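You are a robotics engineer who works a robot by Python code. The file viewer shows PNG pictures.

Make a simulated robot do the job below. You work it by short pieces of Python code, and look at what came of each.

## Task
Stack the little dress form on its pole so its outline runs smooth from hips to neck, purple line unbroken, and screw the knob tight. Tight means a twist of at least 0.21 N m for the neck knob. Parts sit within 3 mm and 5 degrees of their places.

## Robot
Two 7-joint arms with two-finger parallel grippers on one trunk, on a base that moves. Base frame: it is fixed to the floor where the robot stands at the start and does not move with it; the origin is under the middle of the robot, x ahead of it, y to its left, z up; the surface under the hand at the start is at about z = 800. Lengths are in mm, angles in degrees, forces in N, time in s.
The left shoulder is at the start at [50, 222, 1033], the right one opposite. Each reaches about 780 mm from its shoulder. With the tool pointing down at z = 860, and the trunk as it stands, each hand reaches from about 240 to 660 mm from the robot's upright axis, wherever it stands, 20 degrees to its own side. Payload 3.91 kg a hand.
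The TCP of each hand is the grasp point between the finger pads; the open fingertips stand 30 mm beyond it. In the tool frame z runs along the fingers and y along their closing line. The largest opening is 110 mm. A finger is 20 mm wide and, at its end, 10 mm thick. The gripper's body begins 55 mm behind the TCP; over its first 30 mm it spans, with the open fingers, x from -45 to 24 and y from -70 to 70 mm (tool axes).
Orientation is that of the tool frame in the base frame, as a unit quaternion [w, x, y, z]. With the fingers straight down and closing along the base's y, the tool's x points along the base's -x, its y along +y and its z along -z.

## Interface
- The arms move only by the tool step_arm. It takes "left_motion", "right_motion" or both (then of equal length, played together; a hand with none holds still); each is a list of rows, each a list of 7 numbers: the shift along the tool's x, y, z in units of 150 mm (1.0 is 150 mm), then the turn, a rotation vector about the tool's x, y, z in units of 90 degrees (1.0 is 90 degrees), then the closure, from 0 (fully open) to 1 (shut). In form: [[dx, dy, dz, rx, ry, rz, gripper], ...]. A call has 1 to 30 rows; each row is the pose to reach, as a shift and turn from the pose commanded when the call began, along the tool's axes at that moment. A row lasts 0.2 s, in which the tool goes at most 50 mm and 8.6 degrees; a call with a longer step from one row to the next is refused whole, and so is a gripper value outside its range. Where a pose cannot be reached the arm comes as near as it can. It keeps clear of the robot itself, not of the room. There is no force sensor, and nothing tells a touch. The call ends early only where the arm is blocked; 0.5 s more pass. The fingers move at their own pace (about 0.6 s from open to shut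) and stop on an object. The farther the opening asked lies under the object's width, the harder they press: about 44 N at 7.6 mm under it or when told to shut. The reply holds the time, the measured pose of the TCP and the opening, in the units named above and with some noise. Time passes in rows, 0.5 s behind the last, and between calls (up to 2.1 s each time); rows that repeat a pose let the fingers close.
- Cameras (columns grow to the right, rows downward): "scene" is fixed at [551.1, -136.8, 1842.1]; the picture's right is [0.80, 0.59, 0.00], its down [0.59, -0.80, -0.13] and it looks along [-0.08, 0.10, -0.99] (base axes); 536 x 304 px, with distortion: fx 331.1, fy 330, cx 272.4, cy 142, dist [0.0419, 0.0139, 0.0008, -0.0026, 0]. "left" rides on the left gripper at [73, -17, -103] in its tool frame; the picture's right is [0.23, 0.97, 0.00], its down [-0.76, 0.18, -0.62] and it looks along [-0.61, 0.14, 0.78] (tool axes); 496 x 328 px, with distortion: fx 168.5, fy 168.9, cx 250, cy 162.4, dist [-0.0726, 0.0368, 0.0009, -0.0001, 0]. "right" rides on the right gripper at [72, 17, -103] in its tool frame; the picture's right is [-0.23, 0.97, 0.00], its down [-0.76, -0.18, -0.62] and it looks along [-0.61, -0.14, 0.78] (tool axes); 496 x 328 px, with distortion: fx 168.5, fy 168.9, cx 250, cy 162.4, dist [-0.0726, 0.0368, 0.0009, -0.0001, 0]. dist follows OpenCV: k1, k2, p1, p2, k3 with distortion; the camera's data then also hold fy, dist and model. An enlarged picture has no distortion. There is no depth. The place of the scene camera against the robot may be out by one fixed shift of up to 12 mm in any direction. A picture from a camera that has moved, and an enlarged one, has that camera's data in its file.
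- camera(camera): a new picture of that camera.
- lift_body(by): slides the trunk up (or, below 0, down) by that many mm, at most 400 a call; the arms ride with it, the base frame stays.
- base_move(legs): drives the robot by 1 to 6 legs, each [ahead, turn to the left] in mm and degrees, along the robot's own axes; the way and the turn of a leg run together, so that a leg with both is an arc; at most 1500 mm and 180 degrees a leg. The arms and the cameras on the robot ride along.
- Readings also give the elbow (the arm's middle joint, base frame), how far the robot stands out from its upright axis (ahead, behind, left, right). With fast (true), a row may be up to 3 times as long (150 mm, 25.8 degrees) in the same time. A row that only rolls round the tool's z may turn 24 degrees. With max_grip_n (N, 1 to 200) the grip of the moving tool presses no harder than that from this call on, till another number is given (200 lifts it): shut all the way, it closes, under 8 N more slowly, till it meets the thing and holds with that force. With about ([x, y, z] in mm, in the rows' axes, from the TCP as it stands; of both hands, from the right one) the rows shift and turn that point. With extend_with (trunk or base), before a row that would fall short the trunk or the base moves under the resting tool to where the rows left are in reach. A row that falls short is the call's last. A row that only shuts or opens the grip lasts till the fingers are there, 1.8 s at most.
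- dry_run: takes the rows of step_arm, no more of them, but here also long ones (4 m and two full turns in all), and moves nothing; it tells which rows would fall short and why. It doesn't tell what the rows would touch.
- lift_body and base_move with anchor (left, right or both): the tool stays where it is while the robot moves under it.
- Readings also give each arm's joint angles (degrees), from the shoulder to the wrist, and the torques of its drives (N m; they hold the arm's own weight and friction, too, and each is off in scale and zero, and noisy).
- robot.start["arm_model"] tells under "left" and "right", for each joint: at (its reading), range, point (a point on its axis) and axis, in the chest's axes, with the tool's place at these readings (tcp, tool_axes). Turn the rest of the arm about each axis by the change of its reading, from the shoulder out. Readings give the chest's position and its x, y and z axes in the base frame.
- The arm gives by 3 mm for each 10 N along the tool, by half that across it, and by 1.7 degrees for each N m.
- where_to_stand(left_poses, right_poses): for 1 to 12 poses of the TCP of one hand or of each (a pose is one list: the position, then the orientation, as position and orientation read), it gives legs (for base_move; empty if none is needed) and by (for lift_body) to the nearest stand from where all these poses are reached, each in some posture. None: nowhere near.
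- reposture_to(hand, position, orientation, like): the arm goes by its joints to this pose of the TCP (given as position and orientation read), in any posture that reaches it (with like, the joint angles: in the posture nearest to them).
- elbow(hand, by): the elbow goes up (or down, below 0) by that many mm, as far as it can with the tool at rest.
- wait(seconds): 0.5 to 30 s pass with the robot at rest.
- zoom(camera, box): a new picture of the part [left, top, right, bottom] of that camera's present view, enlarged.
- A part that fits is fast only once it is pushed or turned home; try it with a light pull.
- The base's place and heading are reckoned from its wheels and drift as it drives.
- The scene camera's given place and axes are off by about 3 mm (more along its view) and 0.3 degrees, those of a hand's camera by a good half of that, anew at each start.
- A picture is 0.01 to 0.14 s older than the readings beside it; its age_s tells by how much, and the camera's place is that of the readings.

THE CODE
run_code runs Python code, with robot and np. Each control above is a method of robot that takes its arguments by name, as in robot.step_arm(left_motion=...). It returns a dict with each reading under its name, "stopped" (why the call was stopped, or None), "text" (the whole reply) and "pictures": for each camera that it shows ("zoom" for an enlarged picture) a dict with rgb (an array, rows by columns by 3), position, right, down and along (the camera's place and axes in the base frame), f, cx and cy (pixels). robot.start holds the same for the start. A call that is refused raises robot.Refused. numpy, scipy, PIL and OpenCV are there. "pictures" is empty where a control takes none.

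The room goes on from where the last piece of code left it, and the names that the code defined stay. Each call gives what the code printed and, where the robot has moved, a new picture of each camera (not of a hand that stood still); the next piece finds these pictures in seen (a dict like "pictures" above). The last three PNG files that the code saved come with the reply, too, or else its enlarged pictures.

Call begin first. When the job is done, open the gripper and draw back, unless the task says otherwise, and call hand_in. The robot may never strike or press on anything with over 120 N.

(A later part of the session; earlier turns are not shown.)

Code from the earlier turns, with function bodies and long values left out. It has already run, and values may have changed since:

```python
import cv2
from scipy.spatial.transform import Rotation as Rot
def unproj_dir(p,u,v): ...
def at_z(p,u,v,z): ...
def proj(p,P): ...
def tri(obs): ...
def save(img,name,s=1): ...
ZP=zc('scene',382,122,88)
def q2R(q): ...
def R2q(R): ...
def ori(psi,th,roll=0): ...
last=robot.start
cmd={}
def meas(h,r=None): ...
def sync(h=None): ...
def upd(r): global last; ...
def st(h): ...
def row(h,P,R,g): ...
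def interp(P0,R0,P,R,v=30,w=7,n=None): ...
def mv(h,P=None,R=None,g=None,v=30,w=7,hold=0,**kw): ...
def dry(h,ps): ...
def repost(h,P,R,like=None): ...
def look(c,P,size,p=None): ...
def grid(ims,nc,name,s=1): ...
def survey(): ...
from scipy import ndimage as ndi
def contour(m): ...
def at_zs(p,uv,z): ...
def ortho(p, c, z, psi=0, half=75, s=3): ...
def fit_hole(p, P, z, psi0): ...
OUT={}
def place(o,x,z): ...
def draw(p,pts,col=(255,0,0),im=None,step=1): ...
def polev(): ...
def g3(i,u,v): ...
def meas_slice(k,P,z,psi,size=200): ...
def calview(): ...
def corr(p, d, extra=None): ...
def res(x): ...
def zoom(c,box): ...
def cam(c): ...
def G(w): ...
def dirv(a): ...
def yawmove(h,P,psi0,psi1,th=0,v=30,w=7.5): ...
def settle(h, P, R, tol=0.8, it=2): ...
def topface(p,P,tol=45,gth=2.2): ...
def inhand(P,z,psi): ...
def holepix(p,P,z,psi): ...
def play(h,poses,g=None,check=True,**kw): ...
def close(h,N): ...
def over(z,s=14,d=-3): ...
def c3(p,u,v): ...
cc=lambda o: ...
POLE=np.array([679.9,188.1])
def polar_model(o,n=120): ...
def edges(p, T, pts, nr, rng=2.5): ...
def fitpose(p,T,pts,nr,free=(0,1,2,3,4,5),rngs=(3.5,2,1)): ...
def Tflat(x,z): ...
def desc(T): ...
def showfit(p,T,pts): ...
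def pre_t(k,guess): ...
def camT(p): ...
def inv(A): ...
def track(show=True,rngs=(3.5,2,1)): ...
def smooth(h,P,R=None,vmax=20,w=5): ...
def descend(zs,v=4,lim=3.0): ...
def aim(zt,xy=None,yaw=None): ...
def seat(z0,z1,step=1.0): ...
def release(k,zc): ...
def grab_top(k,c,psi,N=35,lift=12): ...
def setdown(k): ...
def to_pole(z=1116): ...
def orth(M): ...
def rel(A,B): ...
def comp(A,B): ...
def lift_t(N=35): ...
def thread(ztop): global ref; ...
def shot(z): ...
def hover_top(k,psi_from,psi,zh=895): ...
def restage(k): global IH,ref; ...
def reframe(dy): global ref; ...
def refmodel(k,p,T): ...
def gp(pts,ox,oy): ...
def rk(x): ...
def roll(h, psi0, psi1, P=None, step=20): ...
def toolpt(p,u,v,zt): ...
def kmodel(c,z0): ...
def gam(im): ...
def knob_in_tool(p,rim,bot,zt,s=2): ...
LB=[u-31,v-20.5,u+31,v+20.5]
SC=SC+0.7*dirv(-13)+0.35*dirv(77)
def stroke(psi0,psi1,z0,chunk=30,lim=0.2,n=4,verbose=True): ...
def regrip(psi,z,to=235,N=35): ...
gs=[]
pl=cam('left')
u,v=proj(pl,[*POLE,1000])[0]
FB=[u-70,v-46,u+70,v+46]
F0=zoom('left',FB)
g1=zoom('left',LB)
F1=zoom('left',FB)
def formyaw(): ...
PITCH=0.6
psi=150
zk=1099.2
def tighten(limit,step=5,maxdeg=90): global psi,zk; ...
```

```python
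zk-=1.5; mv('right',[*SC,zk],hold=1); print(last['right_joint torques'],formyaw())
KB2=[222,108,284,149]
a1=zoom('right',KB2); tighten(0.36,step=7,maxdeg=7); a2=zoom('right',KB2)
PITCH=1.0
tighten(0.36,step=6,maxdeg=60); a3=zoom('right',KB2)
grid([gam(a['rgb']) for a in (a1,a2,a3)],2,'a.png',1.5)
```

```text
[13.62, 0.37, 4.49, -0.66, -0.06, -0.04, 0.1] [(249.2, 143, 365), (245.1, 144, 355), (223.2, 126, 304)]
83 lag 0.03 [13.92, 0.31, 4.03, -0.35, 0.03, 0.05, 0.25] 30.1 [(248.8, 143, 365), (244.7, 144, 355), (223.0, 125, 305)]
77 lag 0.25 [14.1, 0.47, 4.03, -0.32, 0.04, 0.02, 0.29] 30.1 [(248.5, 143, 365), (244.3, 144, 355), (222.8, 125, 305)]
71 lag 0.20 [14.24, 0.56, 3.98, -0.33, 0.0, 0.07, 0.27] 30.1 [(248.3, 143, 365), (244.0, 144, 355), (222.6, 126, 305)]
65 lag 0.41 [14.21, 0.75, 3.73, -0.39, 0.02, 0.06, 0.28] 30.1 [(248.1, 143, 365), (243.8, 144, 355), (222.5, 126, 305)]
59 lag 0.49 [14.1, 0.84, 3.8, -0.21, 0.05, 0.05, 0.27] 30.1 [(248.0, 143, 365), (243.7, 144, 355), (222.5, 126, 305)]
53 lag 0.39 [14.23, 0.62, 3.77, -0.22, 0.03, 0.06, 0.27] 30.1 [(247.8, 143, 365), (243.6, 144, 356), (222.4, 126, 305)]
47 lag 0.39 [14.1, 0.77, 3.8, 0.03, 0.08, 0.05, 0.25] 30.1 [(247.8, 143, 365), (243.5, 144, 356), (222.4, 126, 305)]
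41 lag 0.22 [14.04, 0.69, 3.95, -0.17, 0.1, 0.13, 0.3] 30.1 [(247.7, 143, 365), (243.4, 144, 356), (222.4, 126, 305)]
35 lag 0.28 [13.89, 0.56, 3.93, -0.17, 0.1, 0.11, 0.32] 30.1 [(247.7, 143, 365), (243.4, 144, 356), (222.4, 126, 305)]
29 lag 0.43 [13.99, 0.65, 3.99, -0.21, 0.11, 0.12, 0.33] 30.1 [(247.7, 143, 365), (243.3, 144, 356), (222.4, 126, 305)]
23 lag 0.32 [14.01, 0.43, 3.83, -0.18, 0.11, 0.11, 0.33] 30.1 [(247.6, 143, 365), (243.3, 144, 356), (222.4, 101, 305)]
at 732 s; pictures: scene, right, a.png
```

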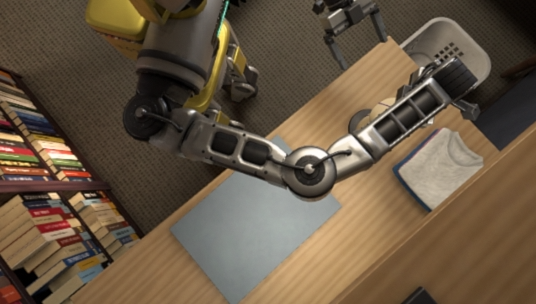

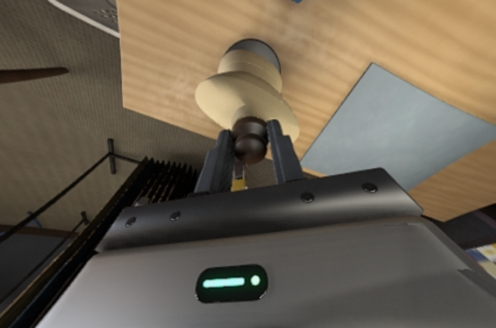

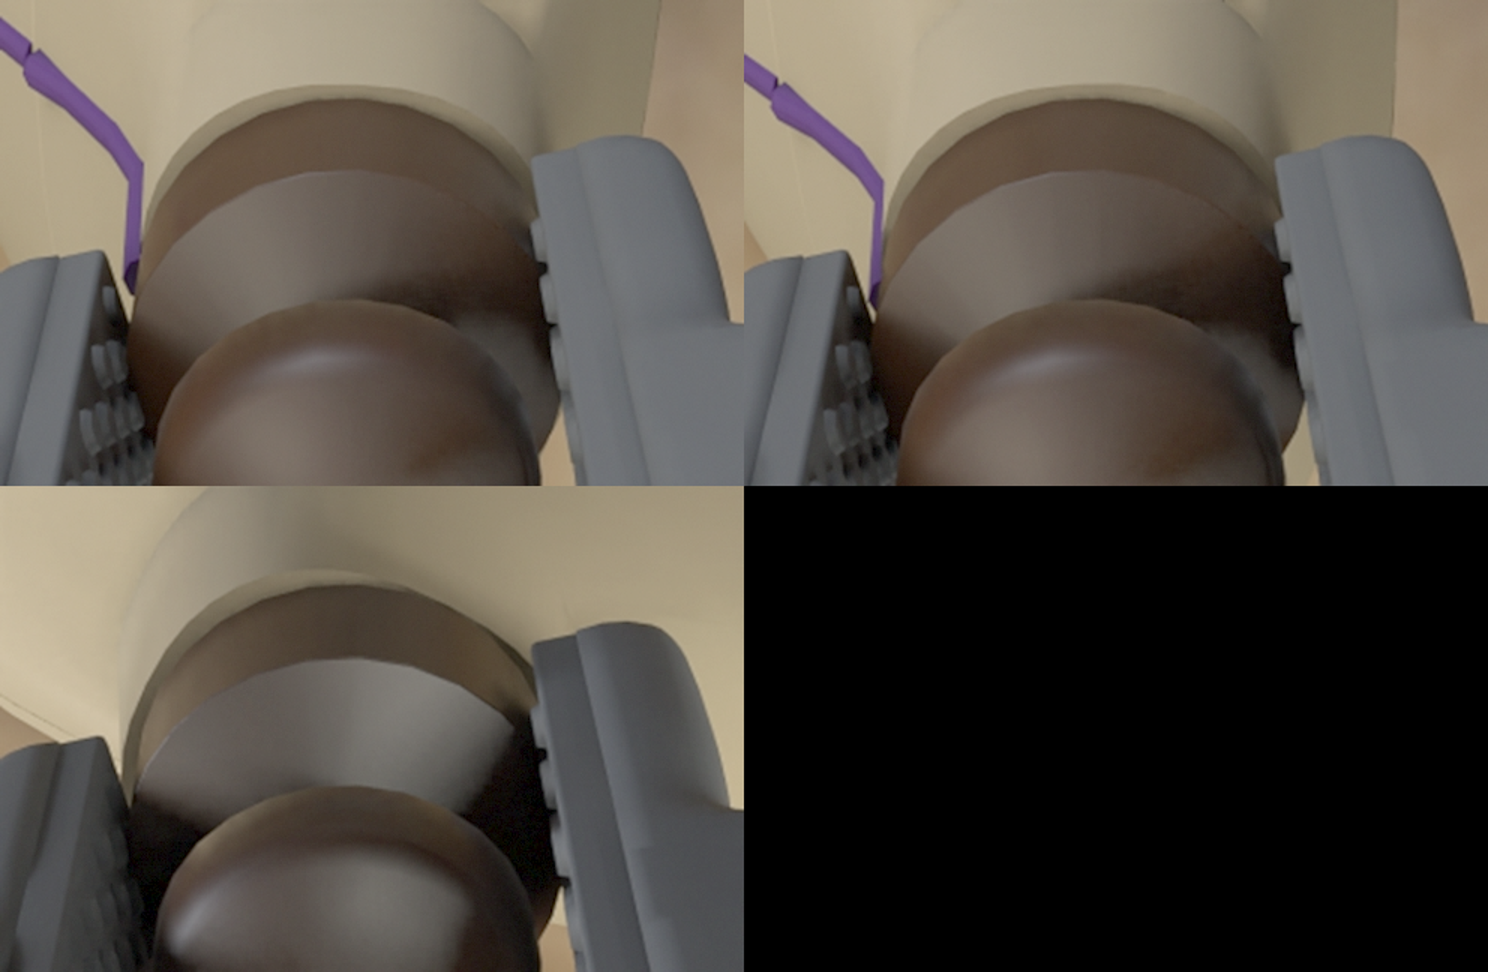

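```python
tighten(0.45,step=5,maxdeg=105)
```

```text
18 lag 0.42 [13.98, 0.53, 3.89, -0.41, 0.14, 0.17, 0.33] 30.1 [(247.7, 143, 365), (243.2, 144, 356), (222.4, 126, 305)]
13 lag 0.67 [14.02, 0.42, 3.71, -0.32, 0.15, 0.13, 0.33] 30.1 [(247.6, 143, 365), (243.2, 144, 356), (222.3, 126, 305)]
8 lag 0.49 [13.86, 0.5, 3.76, -0.23, 0.1, 0.12, 0.33] 30.1 [(247.6, 143, 365), (243.2, 144, 356), (222.4, 126, 305)]
3 lag 0.44 [13.83, 0.72, 3.82, -0.22, 0.06, 0.18, 0.35] 30.1 [(247.4, 143, 365), (243.0, 144, 356), (222.3, 125, 305)]
-2 lag 0.28 [13.66, 0.65, 3.69, -0.25, 0.06, 0.09, 0.34] 30.1 [(247.4, 143, 365), (242.9, 144, 355), (222.3, 126, 305)]
-7 lag 0.12 [13.61, 0.69, 3.74, -0.37, 0.09, 0.14, 0.39] 30.1 [(247.4, 143, 365), (243.0, 144, 356), (222.3, 126, 305)]
-12 lag 0.52 [13.6, 0.79, 3.79, -0.26, 0.16, 0.07, 0.38] 30.1 [(247.4, 143, 365), (242.9, 144, 356), (222.2, 126, 305)]
-17 lag 0.32 [13.52, 0.92, 3.9, 0.06, 0.08, -0.06, 0.37] 30.1 [(247.4, 143, 365), (242.9, 144, 356), (222.3, 126, 305)]
-22 lag 0.21 [13.65, 0.67, 3.93, 0.07, 0.16, -0.02, 0.37] 30.1 [(247.3, 143, 365), (242.8, 144, 356), (222.2, 126, 305)]
-27 lag 0.51 [13.6, 0.51, 4.04, -0.42, 0.18, 0.08, 0.39] 30.1 [(247.4, 143, 365), (242.9, 144, 356), (222.3, 126, 305)]
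-32 lag 0.57 [13.77, 0.55, 3.91, 0.21, 0.16, -0.17, 0.38] 30.1 [(247.3, 143, 365), (242.9, 144, 356), (222.3, 126, 305)]
-37 lag 0.75 [13.73, -0.11, 4.07, -0.11, 0.34, -0.01, 0.4] 30.1 [(247.0, 143, 365), (242.5, 144, 356), (221.9, 125, 305)]
-42 lag 0.53 [13.82, 0.94, 3.9, -0.3, 0.1, -0.03, 0.4] 30.1 [(247.0, 143, 365), (242.5, 144, 356), (222.0, 126, 305)]
-47 lag 0.74 [13.75, 0.66, 3.6, -0.45, 0.05, 0.18, 0.42] 30.1 [(247.3, 143, 366), (242.9, 144, 356), (222.3, 126, 305)]
-52 lag 0.66 [13.6, 0.9, 3.67, -0.42, 0.05, -0.04, 0.42] 30.1 [(247.1, 143, 365), (242.6, 144, 356), (222.1, 125, 305)]
-57 lag 0.90 [13.69, 0.42, 3.73, -0.89, 0.14, 0.22, 0.42] 30.1 [(247.3, 143, 366), (242.8, 144, 356), (222.3, 126, 305)]
-62 lag 0.51 [14.63, -0.49, 4.48, -0.4, 0.34, -0.09, 0.45] 30.1 [(246.9, 143, 365), (242.4, 144, 355), (221.9, 126, 305)]
at 743 s; pictures: scene, right, 1727_zoom.png, 1730_zoom.png, 1733_zoom.png
```

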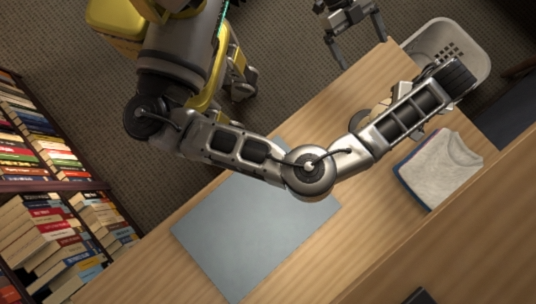

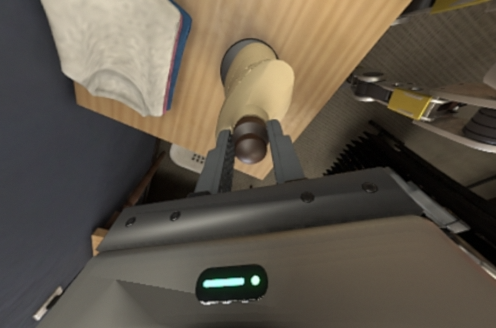

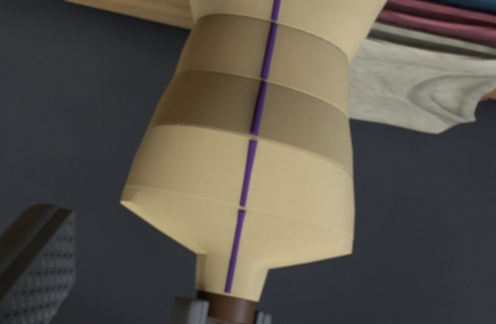

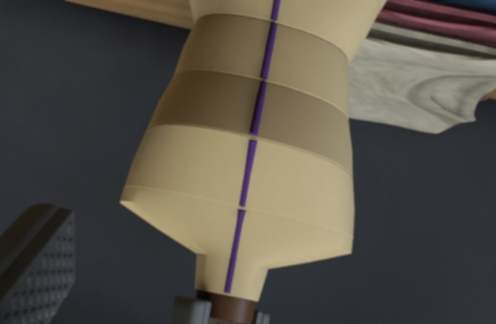

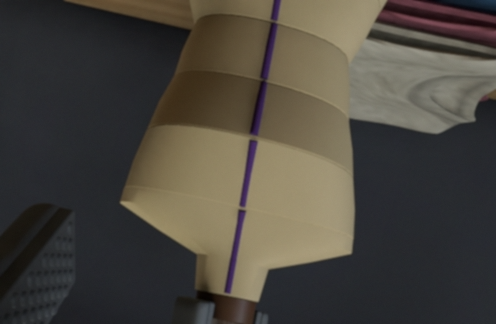

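```python
tighten(0.50,step=5,maxdeg=20)
mv('right',[*SC,zk+1.2],ori(psi+0.6,0),hold=1); print(last['right_joint torques'])
mv('right',g=G(64),hold=3); print(last['right_width'],last['right_joint torques'],formyaw())
roll('right',psi+0.6,77); mv('right',[*SC,1145],v=10); st('right')
q=look('right',[*POLE,1040],200); save(q['rgb'],'b.png',2); QTOP=q
save(gam(np.rot90(zoom('left',LB)['rgb'],2)),'a.png',2)
```

```text
-67 lag 0.83 [13.85, -0.33, 4.27, -0.97, 0.16, -0.35, 0.46] 30.1 [(246.0, 142, 365), (241.5, 143, 355), (221.1, 125, 304)]
-72 lag 0.87 [14.1, 0.68, 4.19, -0.98, 0.05, -0.35, 0.49] 30.1 [(246.4, 143, 365), (241.8, 143, 355), (221.4, 125, 305)]
-77 lag 0.65 [14.12, 0.85, 3.97, -0.92, -0.09, -0.47, 0.48] 30.1 [(246.3, 143, 365), (241.8, 144, 355), (221.4, 125, 304)]
-82 lag 0.35 [12.98, 0.35, 4.73, -0.34, 0.43, -0.26, 0.48] 30.2 [(246.6, 143, 365), (242.1, 144, 356), (221.7, 125, 305)]
[14.62, 0.45, 4.63, -1.67, -0.22, -0.2, 0.12]
64.0 [14.87, 0.77, 4.56, -0.93, -0.07, 0.09, 0.11] [(247.6, 143, 366), (243.2, 144, 356), (222.4, 126, 305)]
right P [ 680.7  189.5 1144. ] err [ 1.7 -0.3 -1. ] rot err [-0.16  0.02 -0.24] w 64.0 q [102.3, 8.3, -91.4, 58.8, -79.9, 96.8, -3.6]
at 751 s; pictures: scene, right, b.png, a.png
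```

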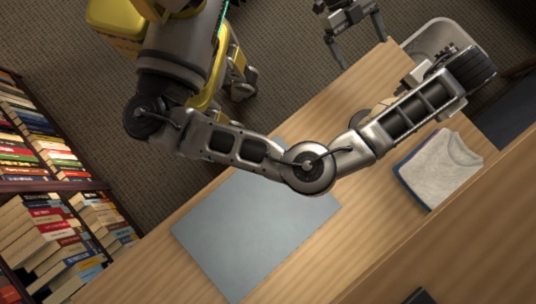

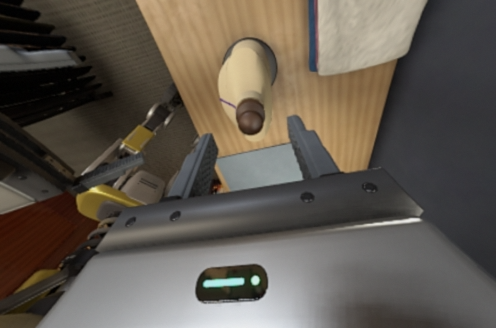

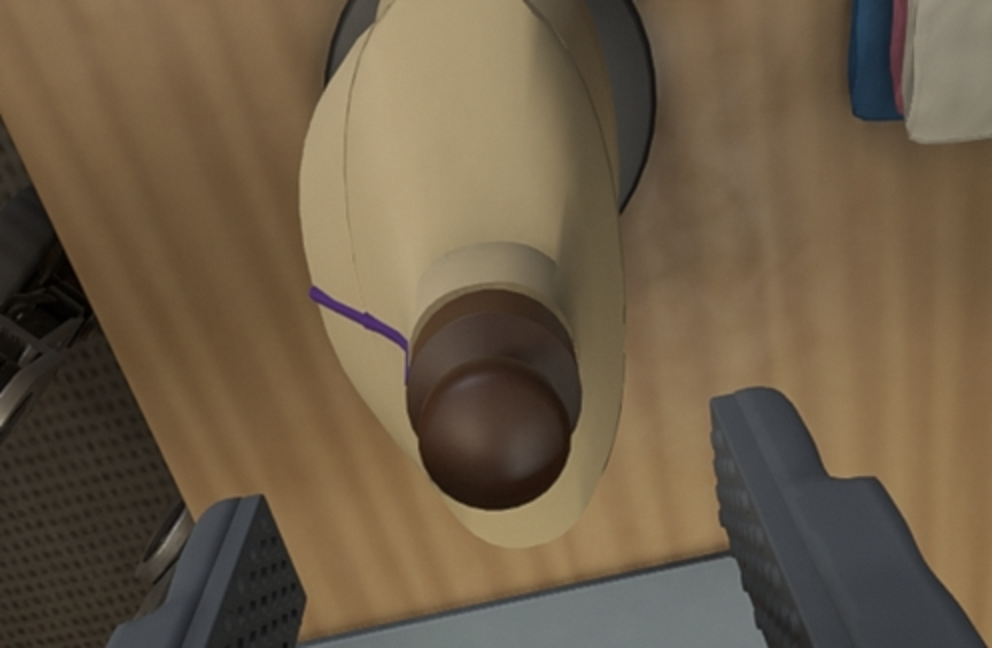

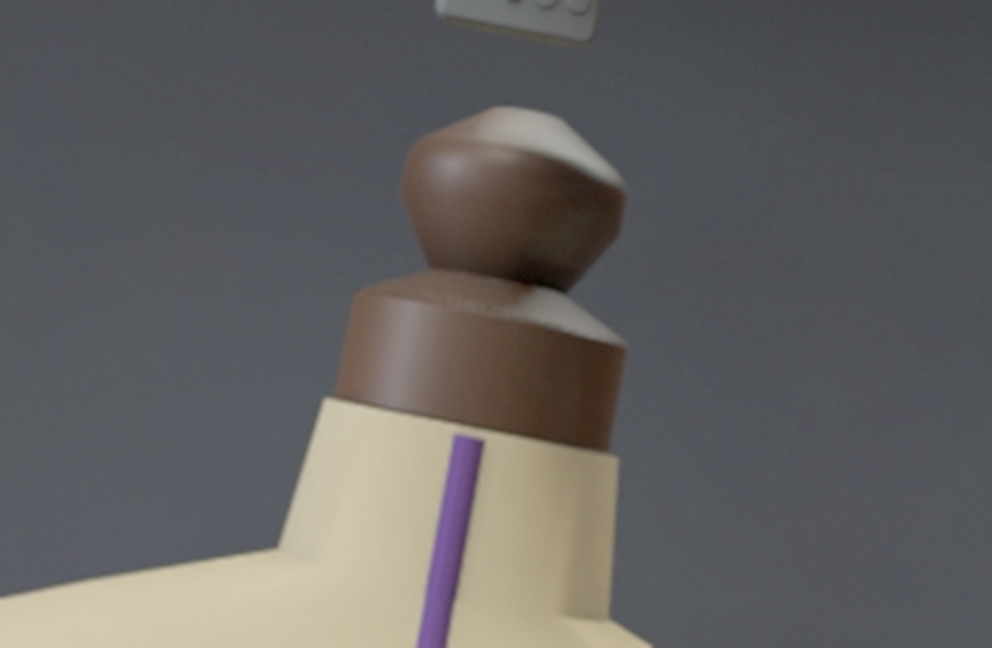

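```python
for nm,(u,v),z in [('bust',(313/2,293/2),996.5),('F top',(366/2,319/2),1023.5)]:
    X=at_z(QTOP,u,v,z)[:2]; K=at_z(QTOP,494/2,378/2,1077.5)[:2]; d=X-K; print(nm,K.round(1),np.linalg.norm(d).round(1),np.degrees(np.arctan2(d[1],d[0])).round(1))
mv('right',[625,20,1145],v=25); mv('right',[625,-20,1040],ori(77,70),g=0.)
pr=cam('right'); qr=look('right',[*POLE,950],460,pr)
mv('left',[490,235,985],ori(163,-52)); pl=cam('left'); ql=look('left',[*POLE,955],520,pl)
# purple line: side offset from the pole's axis, slice by slice
fronts=[(870,36),(898,33),(926,28.5),(954,29.5),(982,39),(1010,37),(1034,24),(1058,16.2)]
im=ql['rgb'].astype(float); pur=np.clip(im[...,2]-im[...,1]-8,0,None)
for z,f in fronts:
    s_=np.linspace(-8,8,81); Q=POLE+f*dirv(167.3)+np.outer(s_,dirv(77.3)); uv=proj(ql,np.c_[Q,np.full(81,z)])
    w=ndi.map_coordinates(pur,[uv[:,1],uv[:,0]],order=1); print(z,round(float((w*s_).sum()/w.sum()),2))
save(np.rot90(ql['rgb'],2),'a.png',2); save(qr['rgb'],'b.png',2)
```

```text
bust [682.  193.4] 46.0 168.3
F top [682.  193.4] 29.8 170.4
870 1.41
898 1.4
926 0.92
954 1.47
982 2.54
1010 2.24
1034 1.51
code95:12: RuntimeWarning: invalid value encountered in scalar divide
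  w=ndi.map_coordinates(pur,[uv[:,1],uv[:,0]],order=1); print(z,round(float((w*s_).sum()/w.sum()),2))
1058 nan
at 757 s; pictures: scene, right, left, a.png, b.png
```

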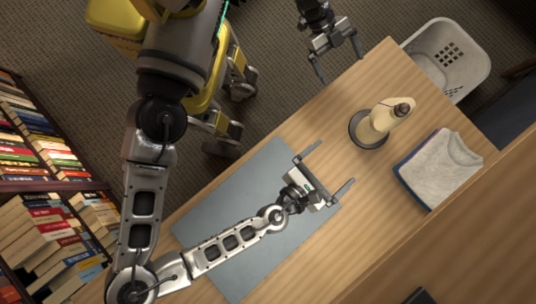

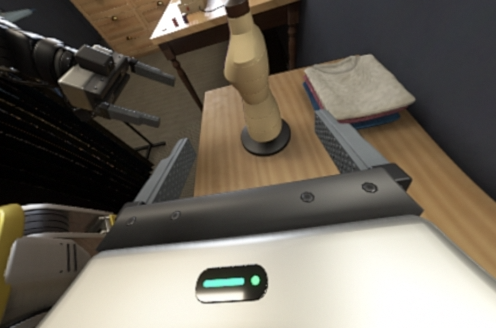

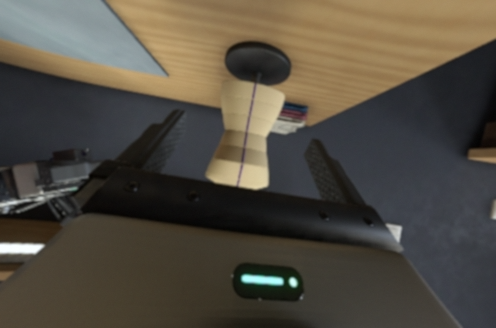

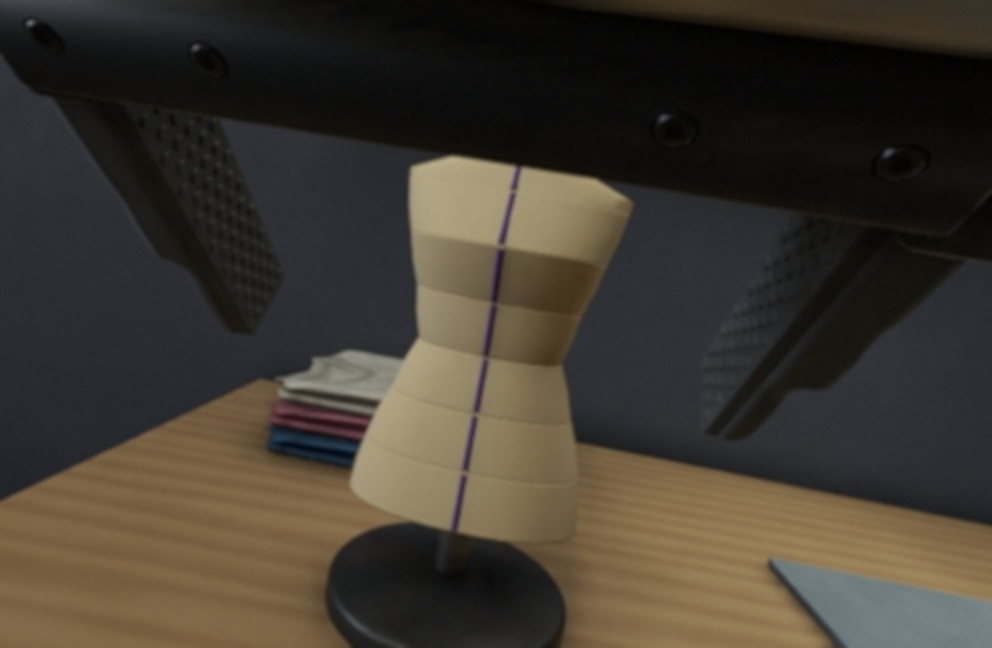

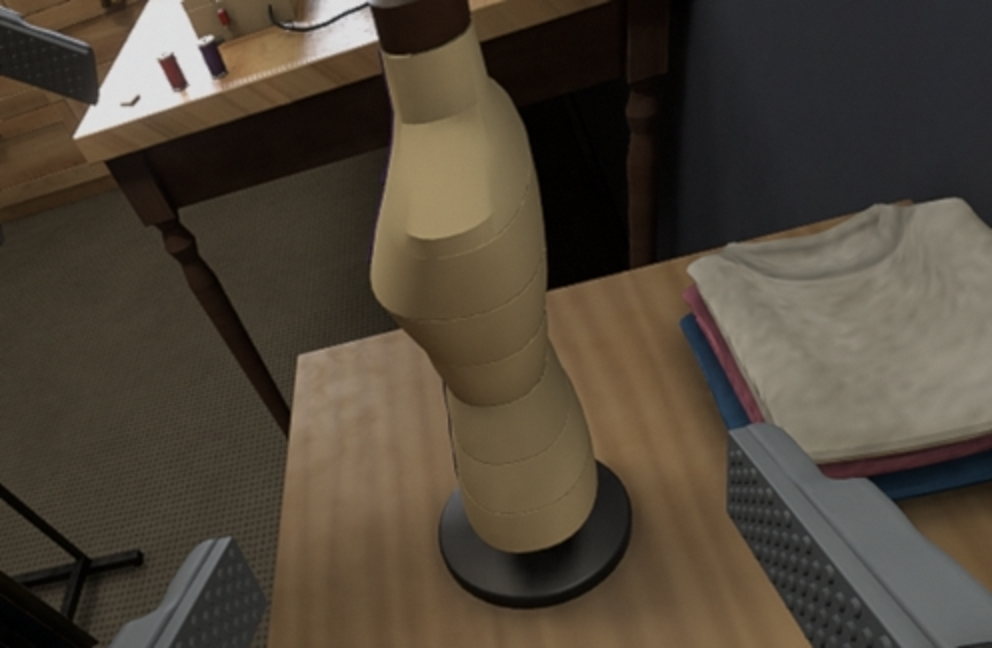

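```python
mv('right',[625,-20,1150],ori(77.3,45)); mv('right',[*(POLE-25*dirv(77.3)),1150]); st('right')
q=look('right',[*POLE,1030],200); QT2=q
m=polar_model(OUT['F'])
ims=[]
for p in (q,QTOP):
    im=cv2.resize(p['rgb'],None,fx=2,fy=2,interpolation=cv2.INTER_CUBIC); ims.append(im)
O=ortho(q,POLE,1024,77.3,75,6); save(O,'a.png')
ql=look('left',[*POLE,835],70); save(gam(np.rot90(ql['rgb'],2)),'b.png',2); QB=ql
```

```text
right P [ 675.7  163.9 1150.8] err [1.3 0.2 0.8] rot err [-0.32  0.13 -0.27] w 109.9 q [91.7, 41.6, -83.8, 101.4, -92.0, 52.6, 6.6]
at 760 s; pictures: scene, right, a.png, b.png
```

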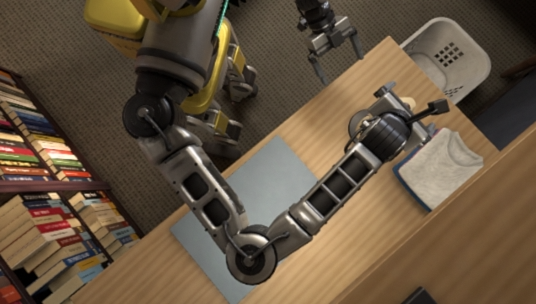

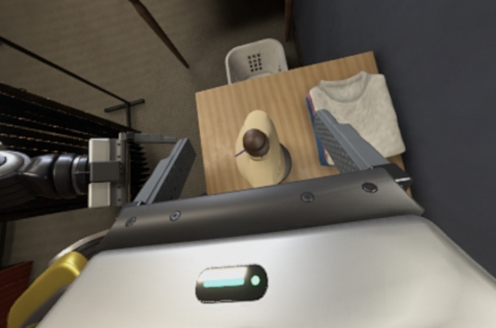

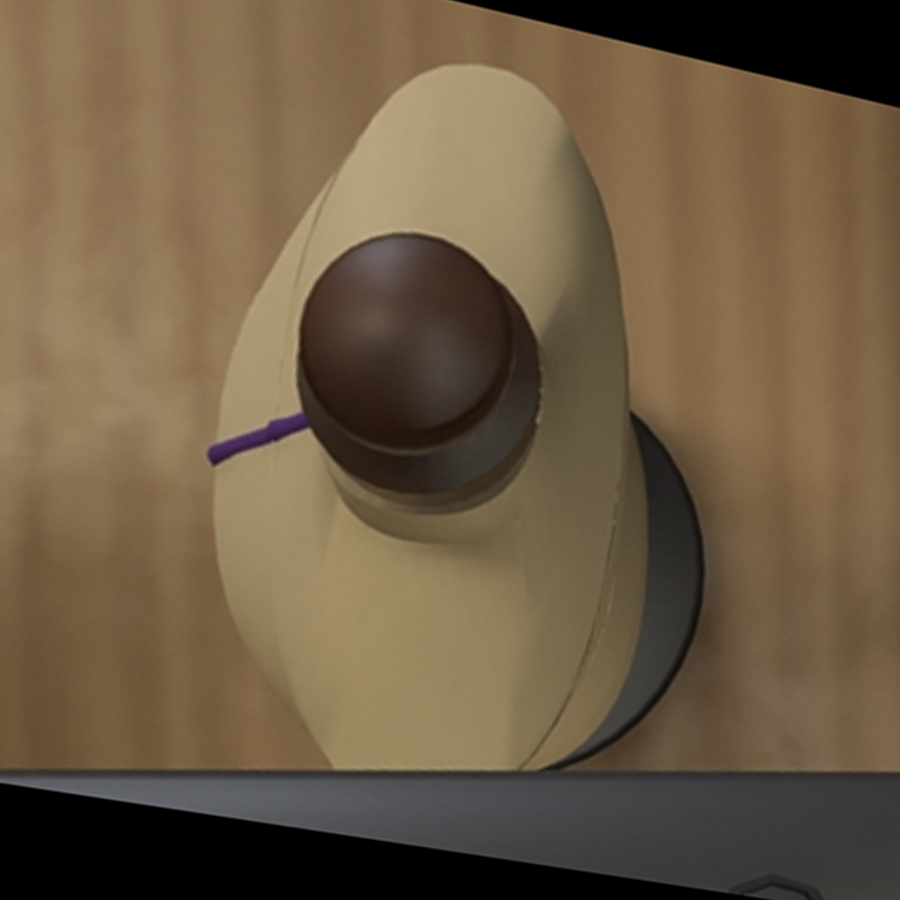

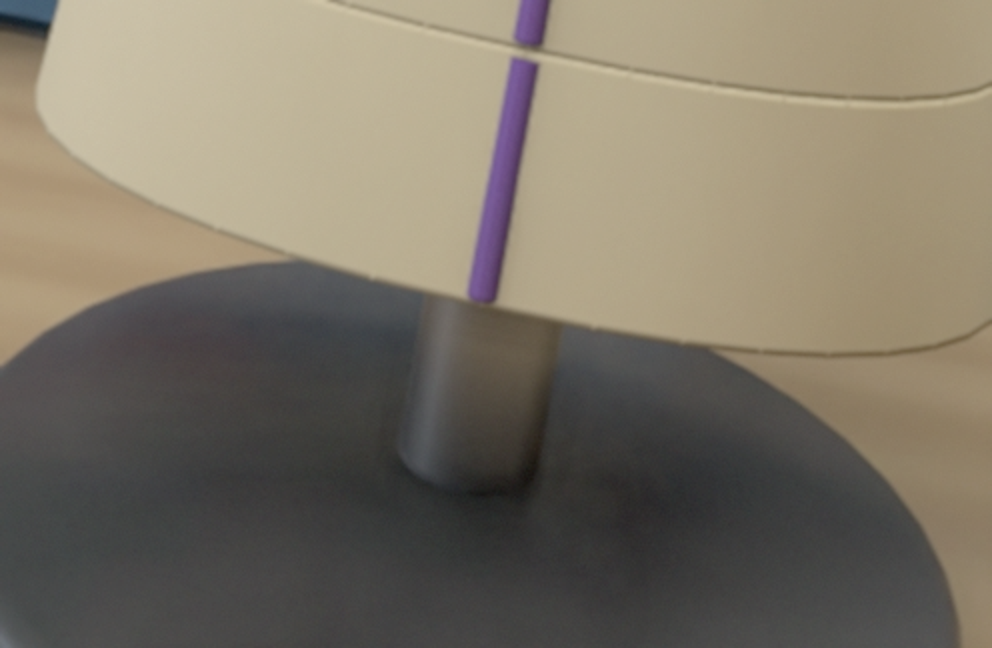

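```python
mv('right',[625,-20,1150])
mv('left',[515,225,1040],ori(160,-60)); st('left'); pl=cam('left'); print(pl['position'])
def prof(z,f,half,size=62):
    p=look('left',[*(POLE+f*dirv(167.3)),z],size,pl); s_=np.arange(-half,half,.1)
    Q=POLE+f*dirv(167.3)+np.outer(s_,dirv(77.3)); V_=[]
    for dz in np.linspace(-2,2,9):
        uv=proj(p,np.c_[Q,np.full(len(s_),z+dz)]); V_.append(np.stack([ndi.map_coordinates(p['rgb'][...,c].astype(float),[uv[:,1],uv[:,0]],order=1) for c in range(3)],1))
    return s_,np.mean(V_,0),p
def centre(z,r):
    s_,v,p=prof(z,0,r+4); g=np.abs(np.gradient(ndi.gaussian_filter1d(v,2,axis=0),axis=0)).sum(1)
    a=s_[(abs(s_+r)<3)][g[abs(s_+r)<3].argmax()]; b=s_[(abs(s_-r)<3)][g[abs(s_-r)<3].argmax()]; return round(a,2),round(b,2),round((a+b)/2,2)
print('knob',centre(1071,15.7)); print('neck',centre(1058,17.3))
for z,f in [(870,36.5),(898,33),(926,28.5),(954,29.5),(975,37),(990,42),(1003,41),(1016,33.5),(1032,25),(1058,16.5)]:
    s_,v,p=prof(z,f+.5,8); w=np.clip(v[:,2]-v[:,1]-8,0,None); print(z,f,round(float((w*s_).sum()/w.sum()),2))
q=look('left',[*POLE,975],400,pl); save(np.rot90(q['rgb'],2),'a.png',2)
```

```text
left P [ 514.1  225.7 1041.3] err [-0.9  0.7  1.3] rot err [ 0.12  0.03 -0.02] w 110.0 q [51.6, 53.6, -75.6, 136.6, -161.0, 48.9, -127.8]
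[ 389.5  252.1 1030.7]
knob (np.float64(-15.6), np.float64(16.3), np.float64(0.35))
neck (np.float64(-17.7), np.float64(18.4), np.float64(0.35))
870 36.5 2.15
898 33 2.03
926 28.5 1.66
954 29.5 2.44
975 37 3.31
990 42 3.53
1003 41 3.4
1016 33.5 2.85
1032 25 2.47
1058 16.5 1.9
at 763 s; pictures: scene, right, left, a.png
```

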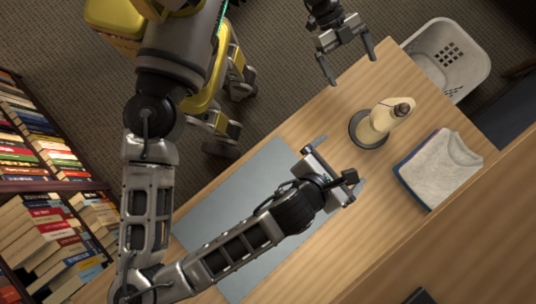

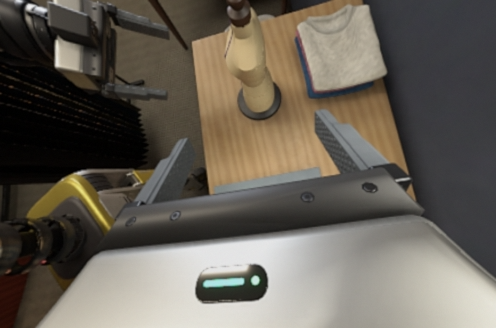

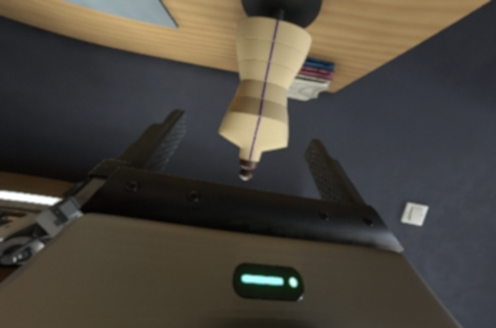

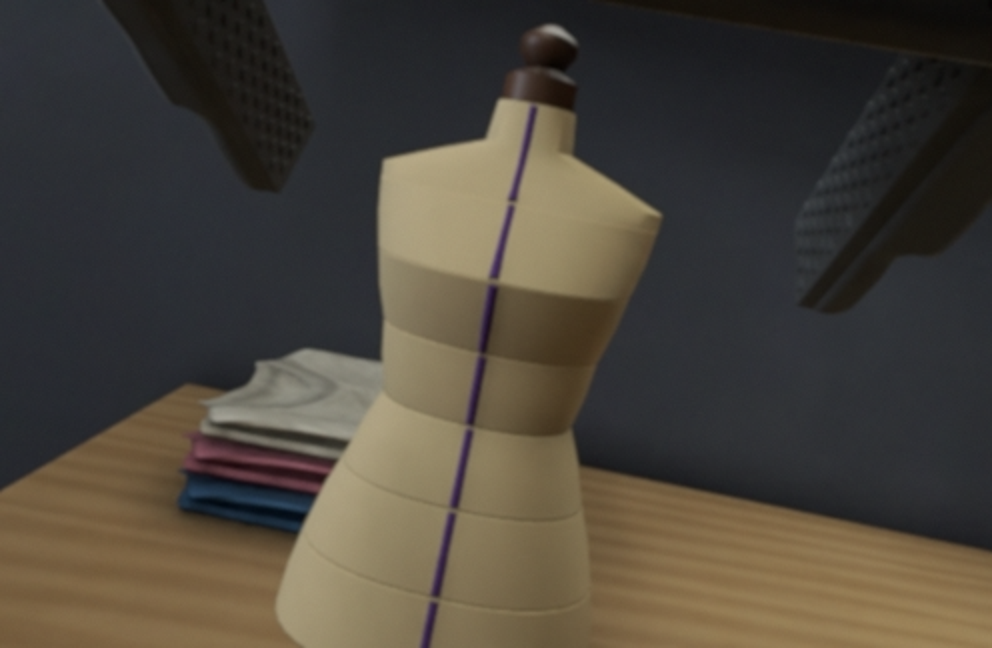

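```python
import matplotlib; matplotlib.use('Agg')
```

```text
Traceback (most recent call last):
  File "code98", line 2, in <module>
    import matplotlib; matplotlib.use('Agg')
    ^^^^^^^^^^^^^^^^^
ModuleNotFoundError: No module named 'matplotlib'
at 763 s; pictures: none, as the robot has not moved
```

```python
def rim(p,c,z,a0,a1,r0=62,span=6):
    g=p['rgb'].astype(float)[...,0]; A=np.arange(a0,a1,.4); rr=np.arange(r0-span,r0+span,.1); out=[]
    for a in A:
        uv=proj(p,np.c_[np.array(c)+np.outer(rr,dirv(a)),np.full(len(rr),z)]); v=ndi.map_coordinates(g,[uv[:,1],uv[:,0]],order=1)
        dv=np.gradient(ndi.gaussian_filter1d(v,2)); j=dv[8:-8].argmax()+8; w=np.clip(dv[j-8:j+9],0,None)**2; out.append((w*rr[j-8:j+9]).sum()/w.sum())
    out=np.array(out); e=out-np.polyval(np.polyfit(A-A.mean(),out,5),A-A.mean()); e=np.clip(e,-.4,.4)
    sp={n:(e*np.exp(-1j*n*np.radians(A))).mean()*2 for n in (20,24,28,32,36,40,48,64)}
    return out.mean().round(1),{n:(round(abs(s),3),round(float(-np.degrees(np.angle(s))/n),2)) for n,s in sp.items()}
ZP2=zc_scene=zoom('scene',[382-44,122-44*304/536,382+44,122+44*304/536])
cb=at_z(ZP,380/2,385/2,812)[:2]; print(cb)
print(rim(ZP,cb,812,120,260)); print(rim(ZP2,cb,812,120,260))
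grid([ZP,ZP2],2,'a.png',1.4)
```

```text
[690.85999376 185.49316572]
(np.float64(65.2), {20: (np.float64(0.006), -6.64), 24: (np.float64(0.002), -0.18), 28: (np.float64(0.011), 3.51), 32: (np.float64(0.01), -2.34), 36: (np.float64(0.03), -1.39), 40: (np.float64(0.052), -3.17), 48: (np.float64(0.011), 0.88), 64: (np.float64(0.001), -2.76)})
(np.float64(65.1), {20: (np.float64(0.006), -6.37), 24: (np.float64(0.002), 6.78), 28: (np.float64(0.002), 0.53), 32: (np.float64(0.007), -1.78), 36: (np.float64(0.031), -2.11), 40: (np.float64(0.049), -3.34), 48: (np.float64(0.01), 0.71), 64: (np.float64(0.006), 2.73)})
at 763 s; pictures: a.png
```

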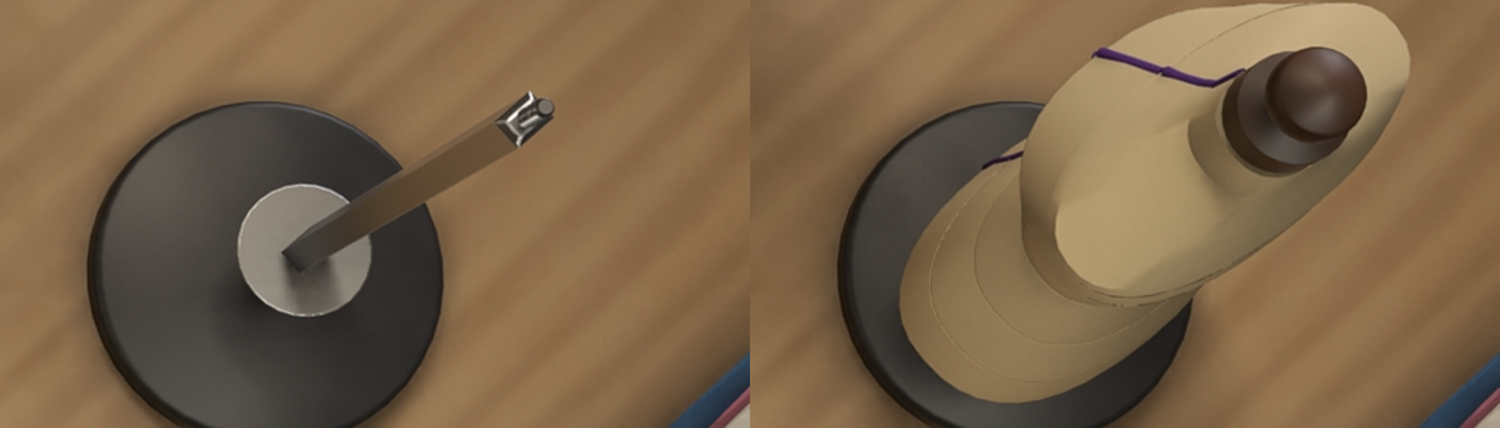

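```python
def bust(a,z=1008,s=20,back=0):
    h=73.1+a; return np.array([*(POLE+6.75*dirv(h+90)-(s+back)*dirv(h)-[1.2,-0.2]),z]),ori(h,55)
def twist_report(zs=[(870,36.5),(898,33),(926,28.5),(954,29.5),(975,37),(1016,33.5),(1032,25),(1058,16.5)]):
    global pl
    pl=cam('left'); c0=centre(1071,15.7)[2]; out=[]
    for z,f in zs:
        s_,v,p=prof(z,f+.5,8); w=np.clip(v[:,2]-v[:,1]-8,0,None)
        out.append((z,round(float(np.degrees(((w*s_).sum()/w.sum()-c0)/(f+1))),1)) if w.sum()>50 else (z,None))
    print('ref',c0,out)
twist_report()
mv('right',*bust(0,1060,back=110),g=G(100)); mv('right',*bust(0,1030,back=35),v=15); mv('right',*bust(0),v=8,hold=1); st('right')
q=look('left',[*POLE,1010],250); grid([np.rot90(q['rgb'],2),zoom('right',[155,66,355,198])],2,'a.png',1.5)
```

```text
ref 0.4 [(870, 2.7), (898, 2.7), (926, 2.5), (954, 3.8), (975, 4.4), (1016, 4.1), (1032, 4.5), (1058, 4.9)]
right P [ 666.6  170.6 1009.4] err [ 0.2 -0.5  1.4] rot err [-0.16  0.15  0.1 ] w 99.7 q [69.5, 43.3, -87.2, 104.0, -125.0, 29.4, 21.8]
at 768 s; pictures: scene, right, a.png
```

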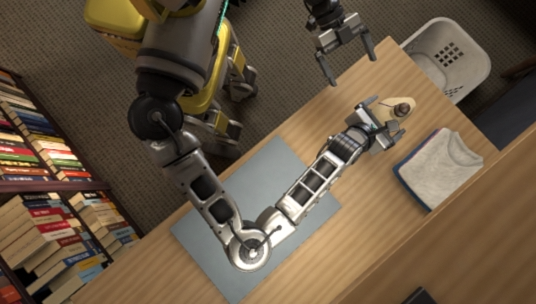

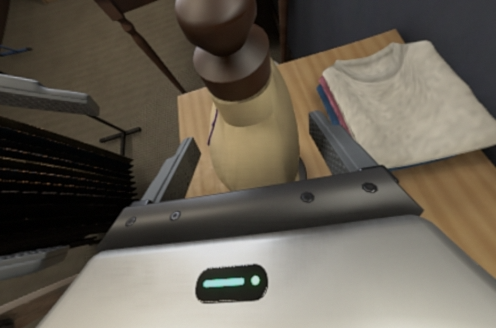

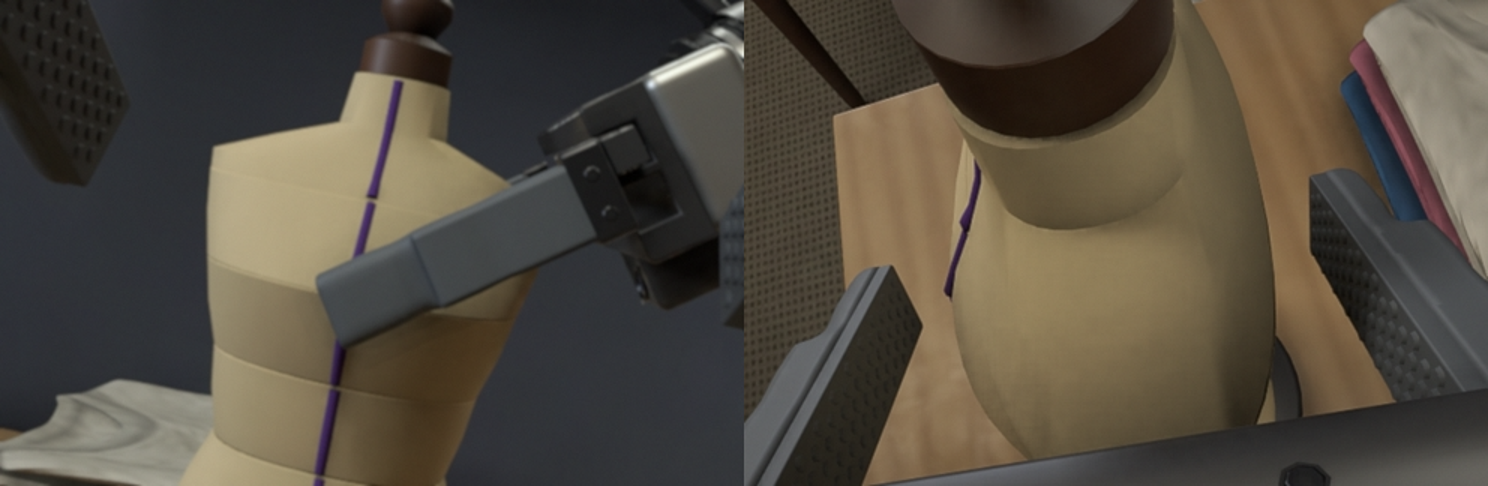

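```python
print(last['right_joint torques'])
close('right',25); print(last['right_joint torques'])
ZS=[(870,36.5),(926,28.5),(954,29.5),(972,35),(1032,25),(1058,16.5)]
twist_report(ZS)
for a in (1,2,3):
    mv('right',*bust(a),hold=1); st('right'); print(last['right_joint torques']); twist_report(ZS)
```

```text
[11.4, 0.79, 6.19, 1.97, -0.29, -0.72, 0.07]
right P [ 666.4  170.6 1009.4] err [-0.  -0.5  1.4] rot err [-0.1   0.07  0.07] w 74.6 q [69.4, 43.2, -87.1, 104.1, -125.3, 29.6, 22.0]
[10.92, 0.59, 5.75, 2.87, -0.11, -0.64, 0.25]
ref 0.4 [(870, 2.6), (926, 2.7), (954, 3.8), (972, 4.5), (1032, 4.5), (1058, 4.8)]
right P [ 666.7  170.4 1009.4] err [-0.  -0.5  1.4] rot err [-0.01  0.19  0.04] w 74.6 q [70.0, 43.3, -87.8, 103.6, -123.2, 28.8, 20.0]
[13.78, 1.15, 7.17, 2.15, -0.23, -1.21, 0.03]
ref 0.4 [(870, 2.3), (926, 2.4), (954, 3.1), (972, 3.8), (1032, 3.8), (1058, 4.2)]
right P [ 667.   170.2 1009.5] err [-0.  -0.5  1.5] rot err [-0.16  0.2  -0.4 ] w 74.6 q [70.6, 43.4, -88.4, 103.2, -121.4, 28.2, 18.2]
[14.56, 1.33, 7.72, 1.7, -0.4, -1.41, -0.06]
ref 0.3 [(870, 2.1), (926, 2.1), (954, 2.6), (972, 3.2), (1032, 3.3), (1058, 3.8)]
right P [ 669.1  169.7 1009.5] err [ 1.8 -0.8  1.5] rot err [-0.07  0.06 -0.45] w 74.6 q [71.4, 43.5, -89.3, 102.7, -118.5, 27.3, 15.3]
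[14.51, 1.31, 7.65, 1.36, -0.45, -1.32, -0.06]
ref 0.15 [(870, 1.5), (926, 1.4), (954, 1.7), (972, 2.2), (1032, 2.4), (1058, 2.8)]
at 773 s; pictures: scene, right, 1856_zoom.png, 1857_zoom.png, 1858_zoom.png
```

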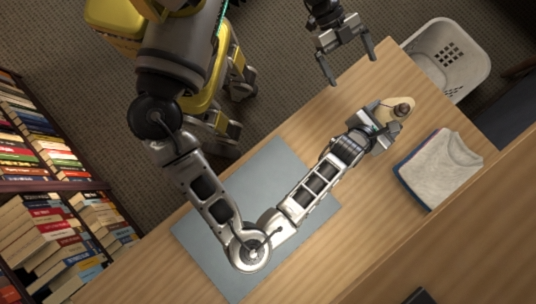

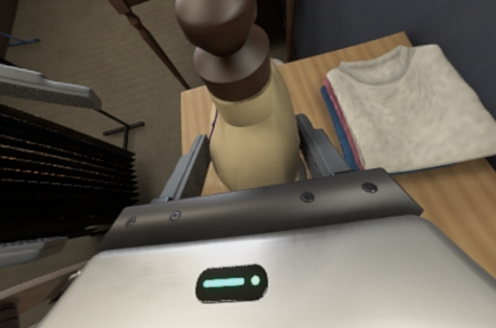

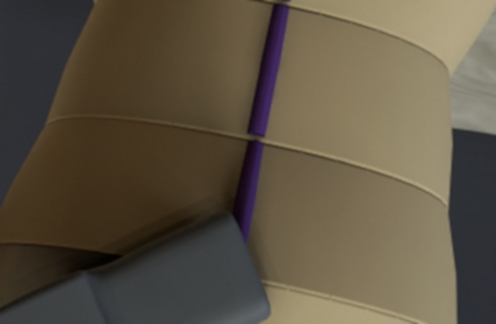

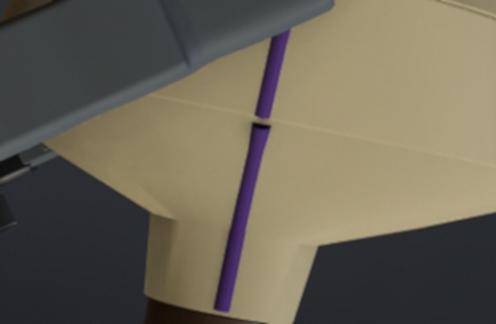

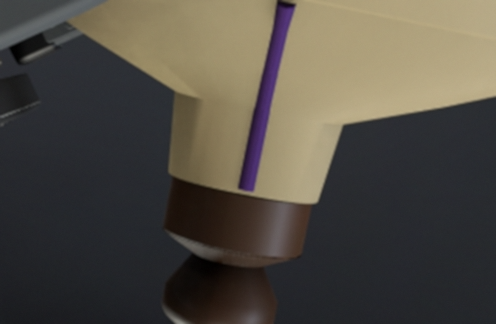

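```python
for a in (3.8,4.5):
    mv('right',*bust(a),hold=1); print(last['right_joint torques']); twist_report(ZS)
mv('right',g=G(104),hold=3)
mv('right',*bust(4.5,1030,back=35),v=10); mv('right',*bust(4.5,1070,back=130),v=25); mv('right',[600,-60,1090],g=0.)
twist_report()
ZP3=zoom('scene',[382-44,122-44*304/536,382+44,122+44*304/536]); print(rim(ZP3,cb,812,120,260)[1][40])
q=look('left',[*POLE,985],380); save(np.rot90(q['rgb'],2),'a.png',2)
q=look('left',[*POLE,1072],70); save(gam(np.rot90(q['rgb'],2)),'b.png',1.5)
```

```text
[15.02, 0.74, 8.23, 1.69, -0.36, -1.33, -0.05]
ref -0.05 [(870, 1.1), (926, 1.0), (954, 0.9), (972, 1.4), (1032, 1.6), (1058, 2.1)]
[14.85, 1.18, 7.96, 1.6, -0.3, -1.47, -0.12]
ref -0.3 [(870, 0.6), (926, 0.4), (954, 0.3), (972, 0.7), (1032, 1.0), (1058, 1.5)]
ref -0.2 [(870, 0.4), (898, 0.2), (926, 0.2), (954, 0.2), (975, 0.6), (1016, 0.3), (1032, 0.9), (1058, 1.4)]
(np.float64(0.032), -1.58)
at 780 s; pictures: scene, right, a.png, b.png
```

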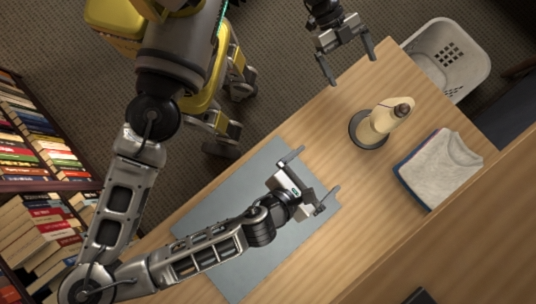

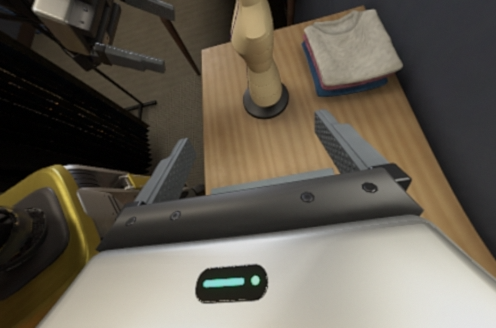

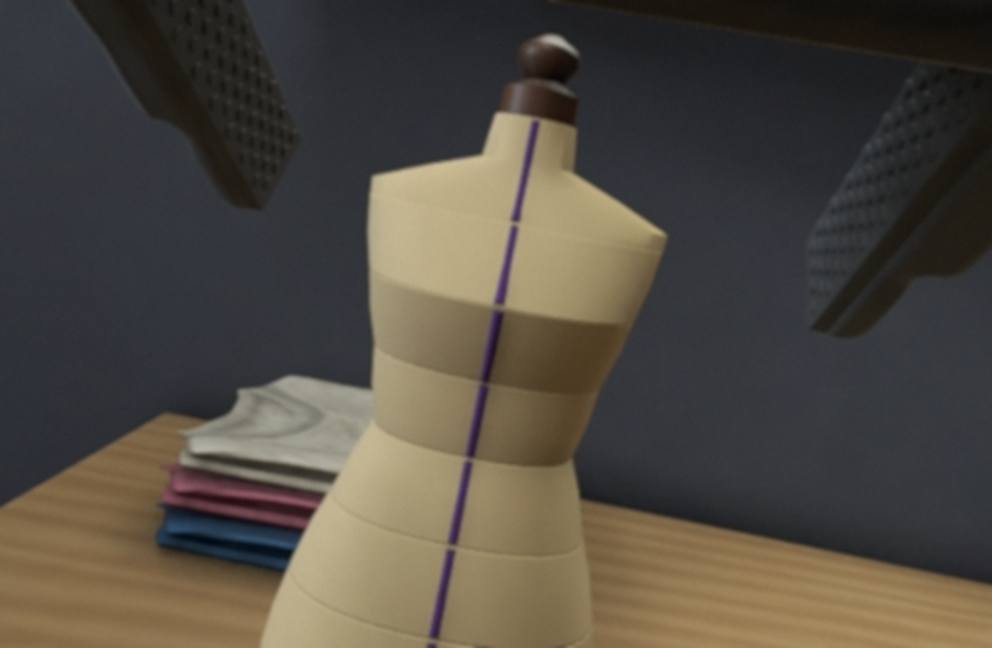

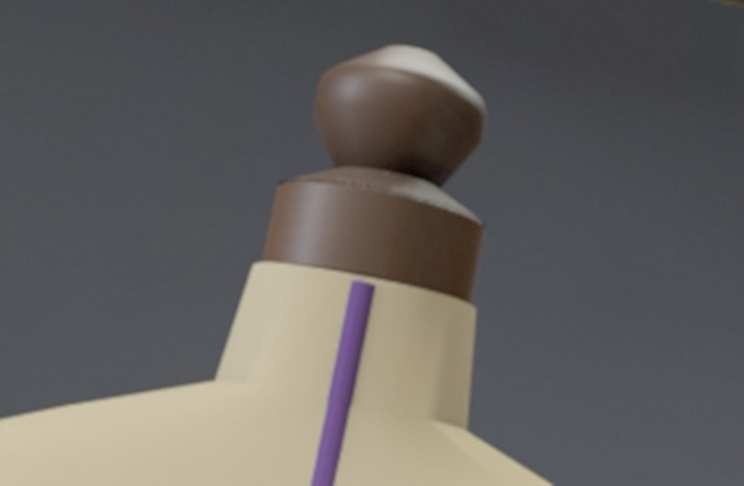

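```python
for i in range(2):
    upd(robot.wait(seconds=0.5)); z_=zoom('scene',[382-44,122-44*304/536,382+44,122+44*304/536]); print(rim(z_,cb,812,120,250)[1][40],rim(ZP,cb,812,120,250)[1][40])
SC=SC-0.6*dirv(77)
mv('right',[610,20,1145],ori(77,0),g=G(50)); mv('right',[*SC,1145],v=20); mv('right',[*SC,1099.5],v=8,hold=1); st('right'); print(last['right_joint torques'])
close('right',40); psi=77; zk=1098; mv('right',[*SC,zk],hold=1); print(last['right_joint torques'])
for i in range(3):
    psi-=2; mv('right',[*SC,zk],ori(psi,0),hold=1); print(psi,last['right_joint torques'])
twist_report()
```

```text
(np.float64(0.03), -1.4) (np.float64(0.053), -3.08)
(np.float64(0.029), -1.34) (np.float64(0.053), -3.08)
right P [ 680.1  188.  1100.7] err [ 1.3 -1.2  1.2] rot err [-0.32  0.04  0.18] w 50.3 q [95.7, 9.7, -89.2, 62.0, -86.0, 94.5, -2.2]
[14.76, 1.02, 4.67, 0.43, -0.07, 0.0, 0.12]
right P [ 679.9  187.3 1100.1] err [ 1.1 -1.9  0.6] rot err [-0.32  0.04  0.09] w 30.0 q [95.7, 9.6, -89.2, 61.8, -86.0, 94.5, -2.2]
[13.48, -1.01, 4.87, 0.58, 0.37, -0.26, 0.04]
75 [14.04, -0.77, 4.57, 0.56, 0.45, -0.1, 0.29]
73 [13.14, -0.73, 4.69, 1.08, 0.82, 0.14, 0.28]
71 [13.66, -1.14, 4.44, 0.38, 0.45, -0.13, 0.3]
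ref 0.25 [(870, 1.0), (898, 0.7), (926, 0.5), (954, 0.8), (975, 1.1), (1016, 0.9), (1032, 1.5), (1058, 1.9)]
at 791 s; pictures: scene, right, 1930_zoom.png, 1931_zoom.png, 1932_zoom.png
```

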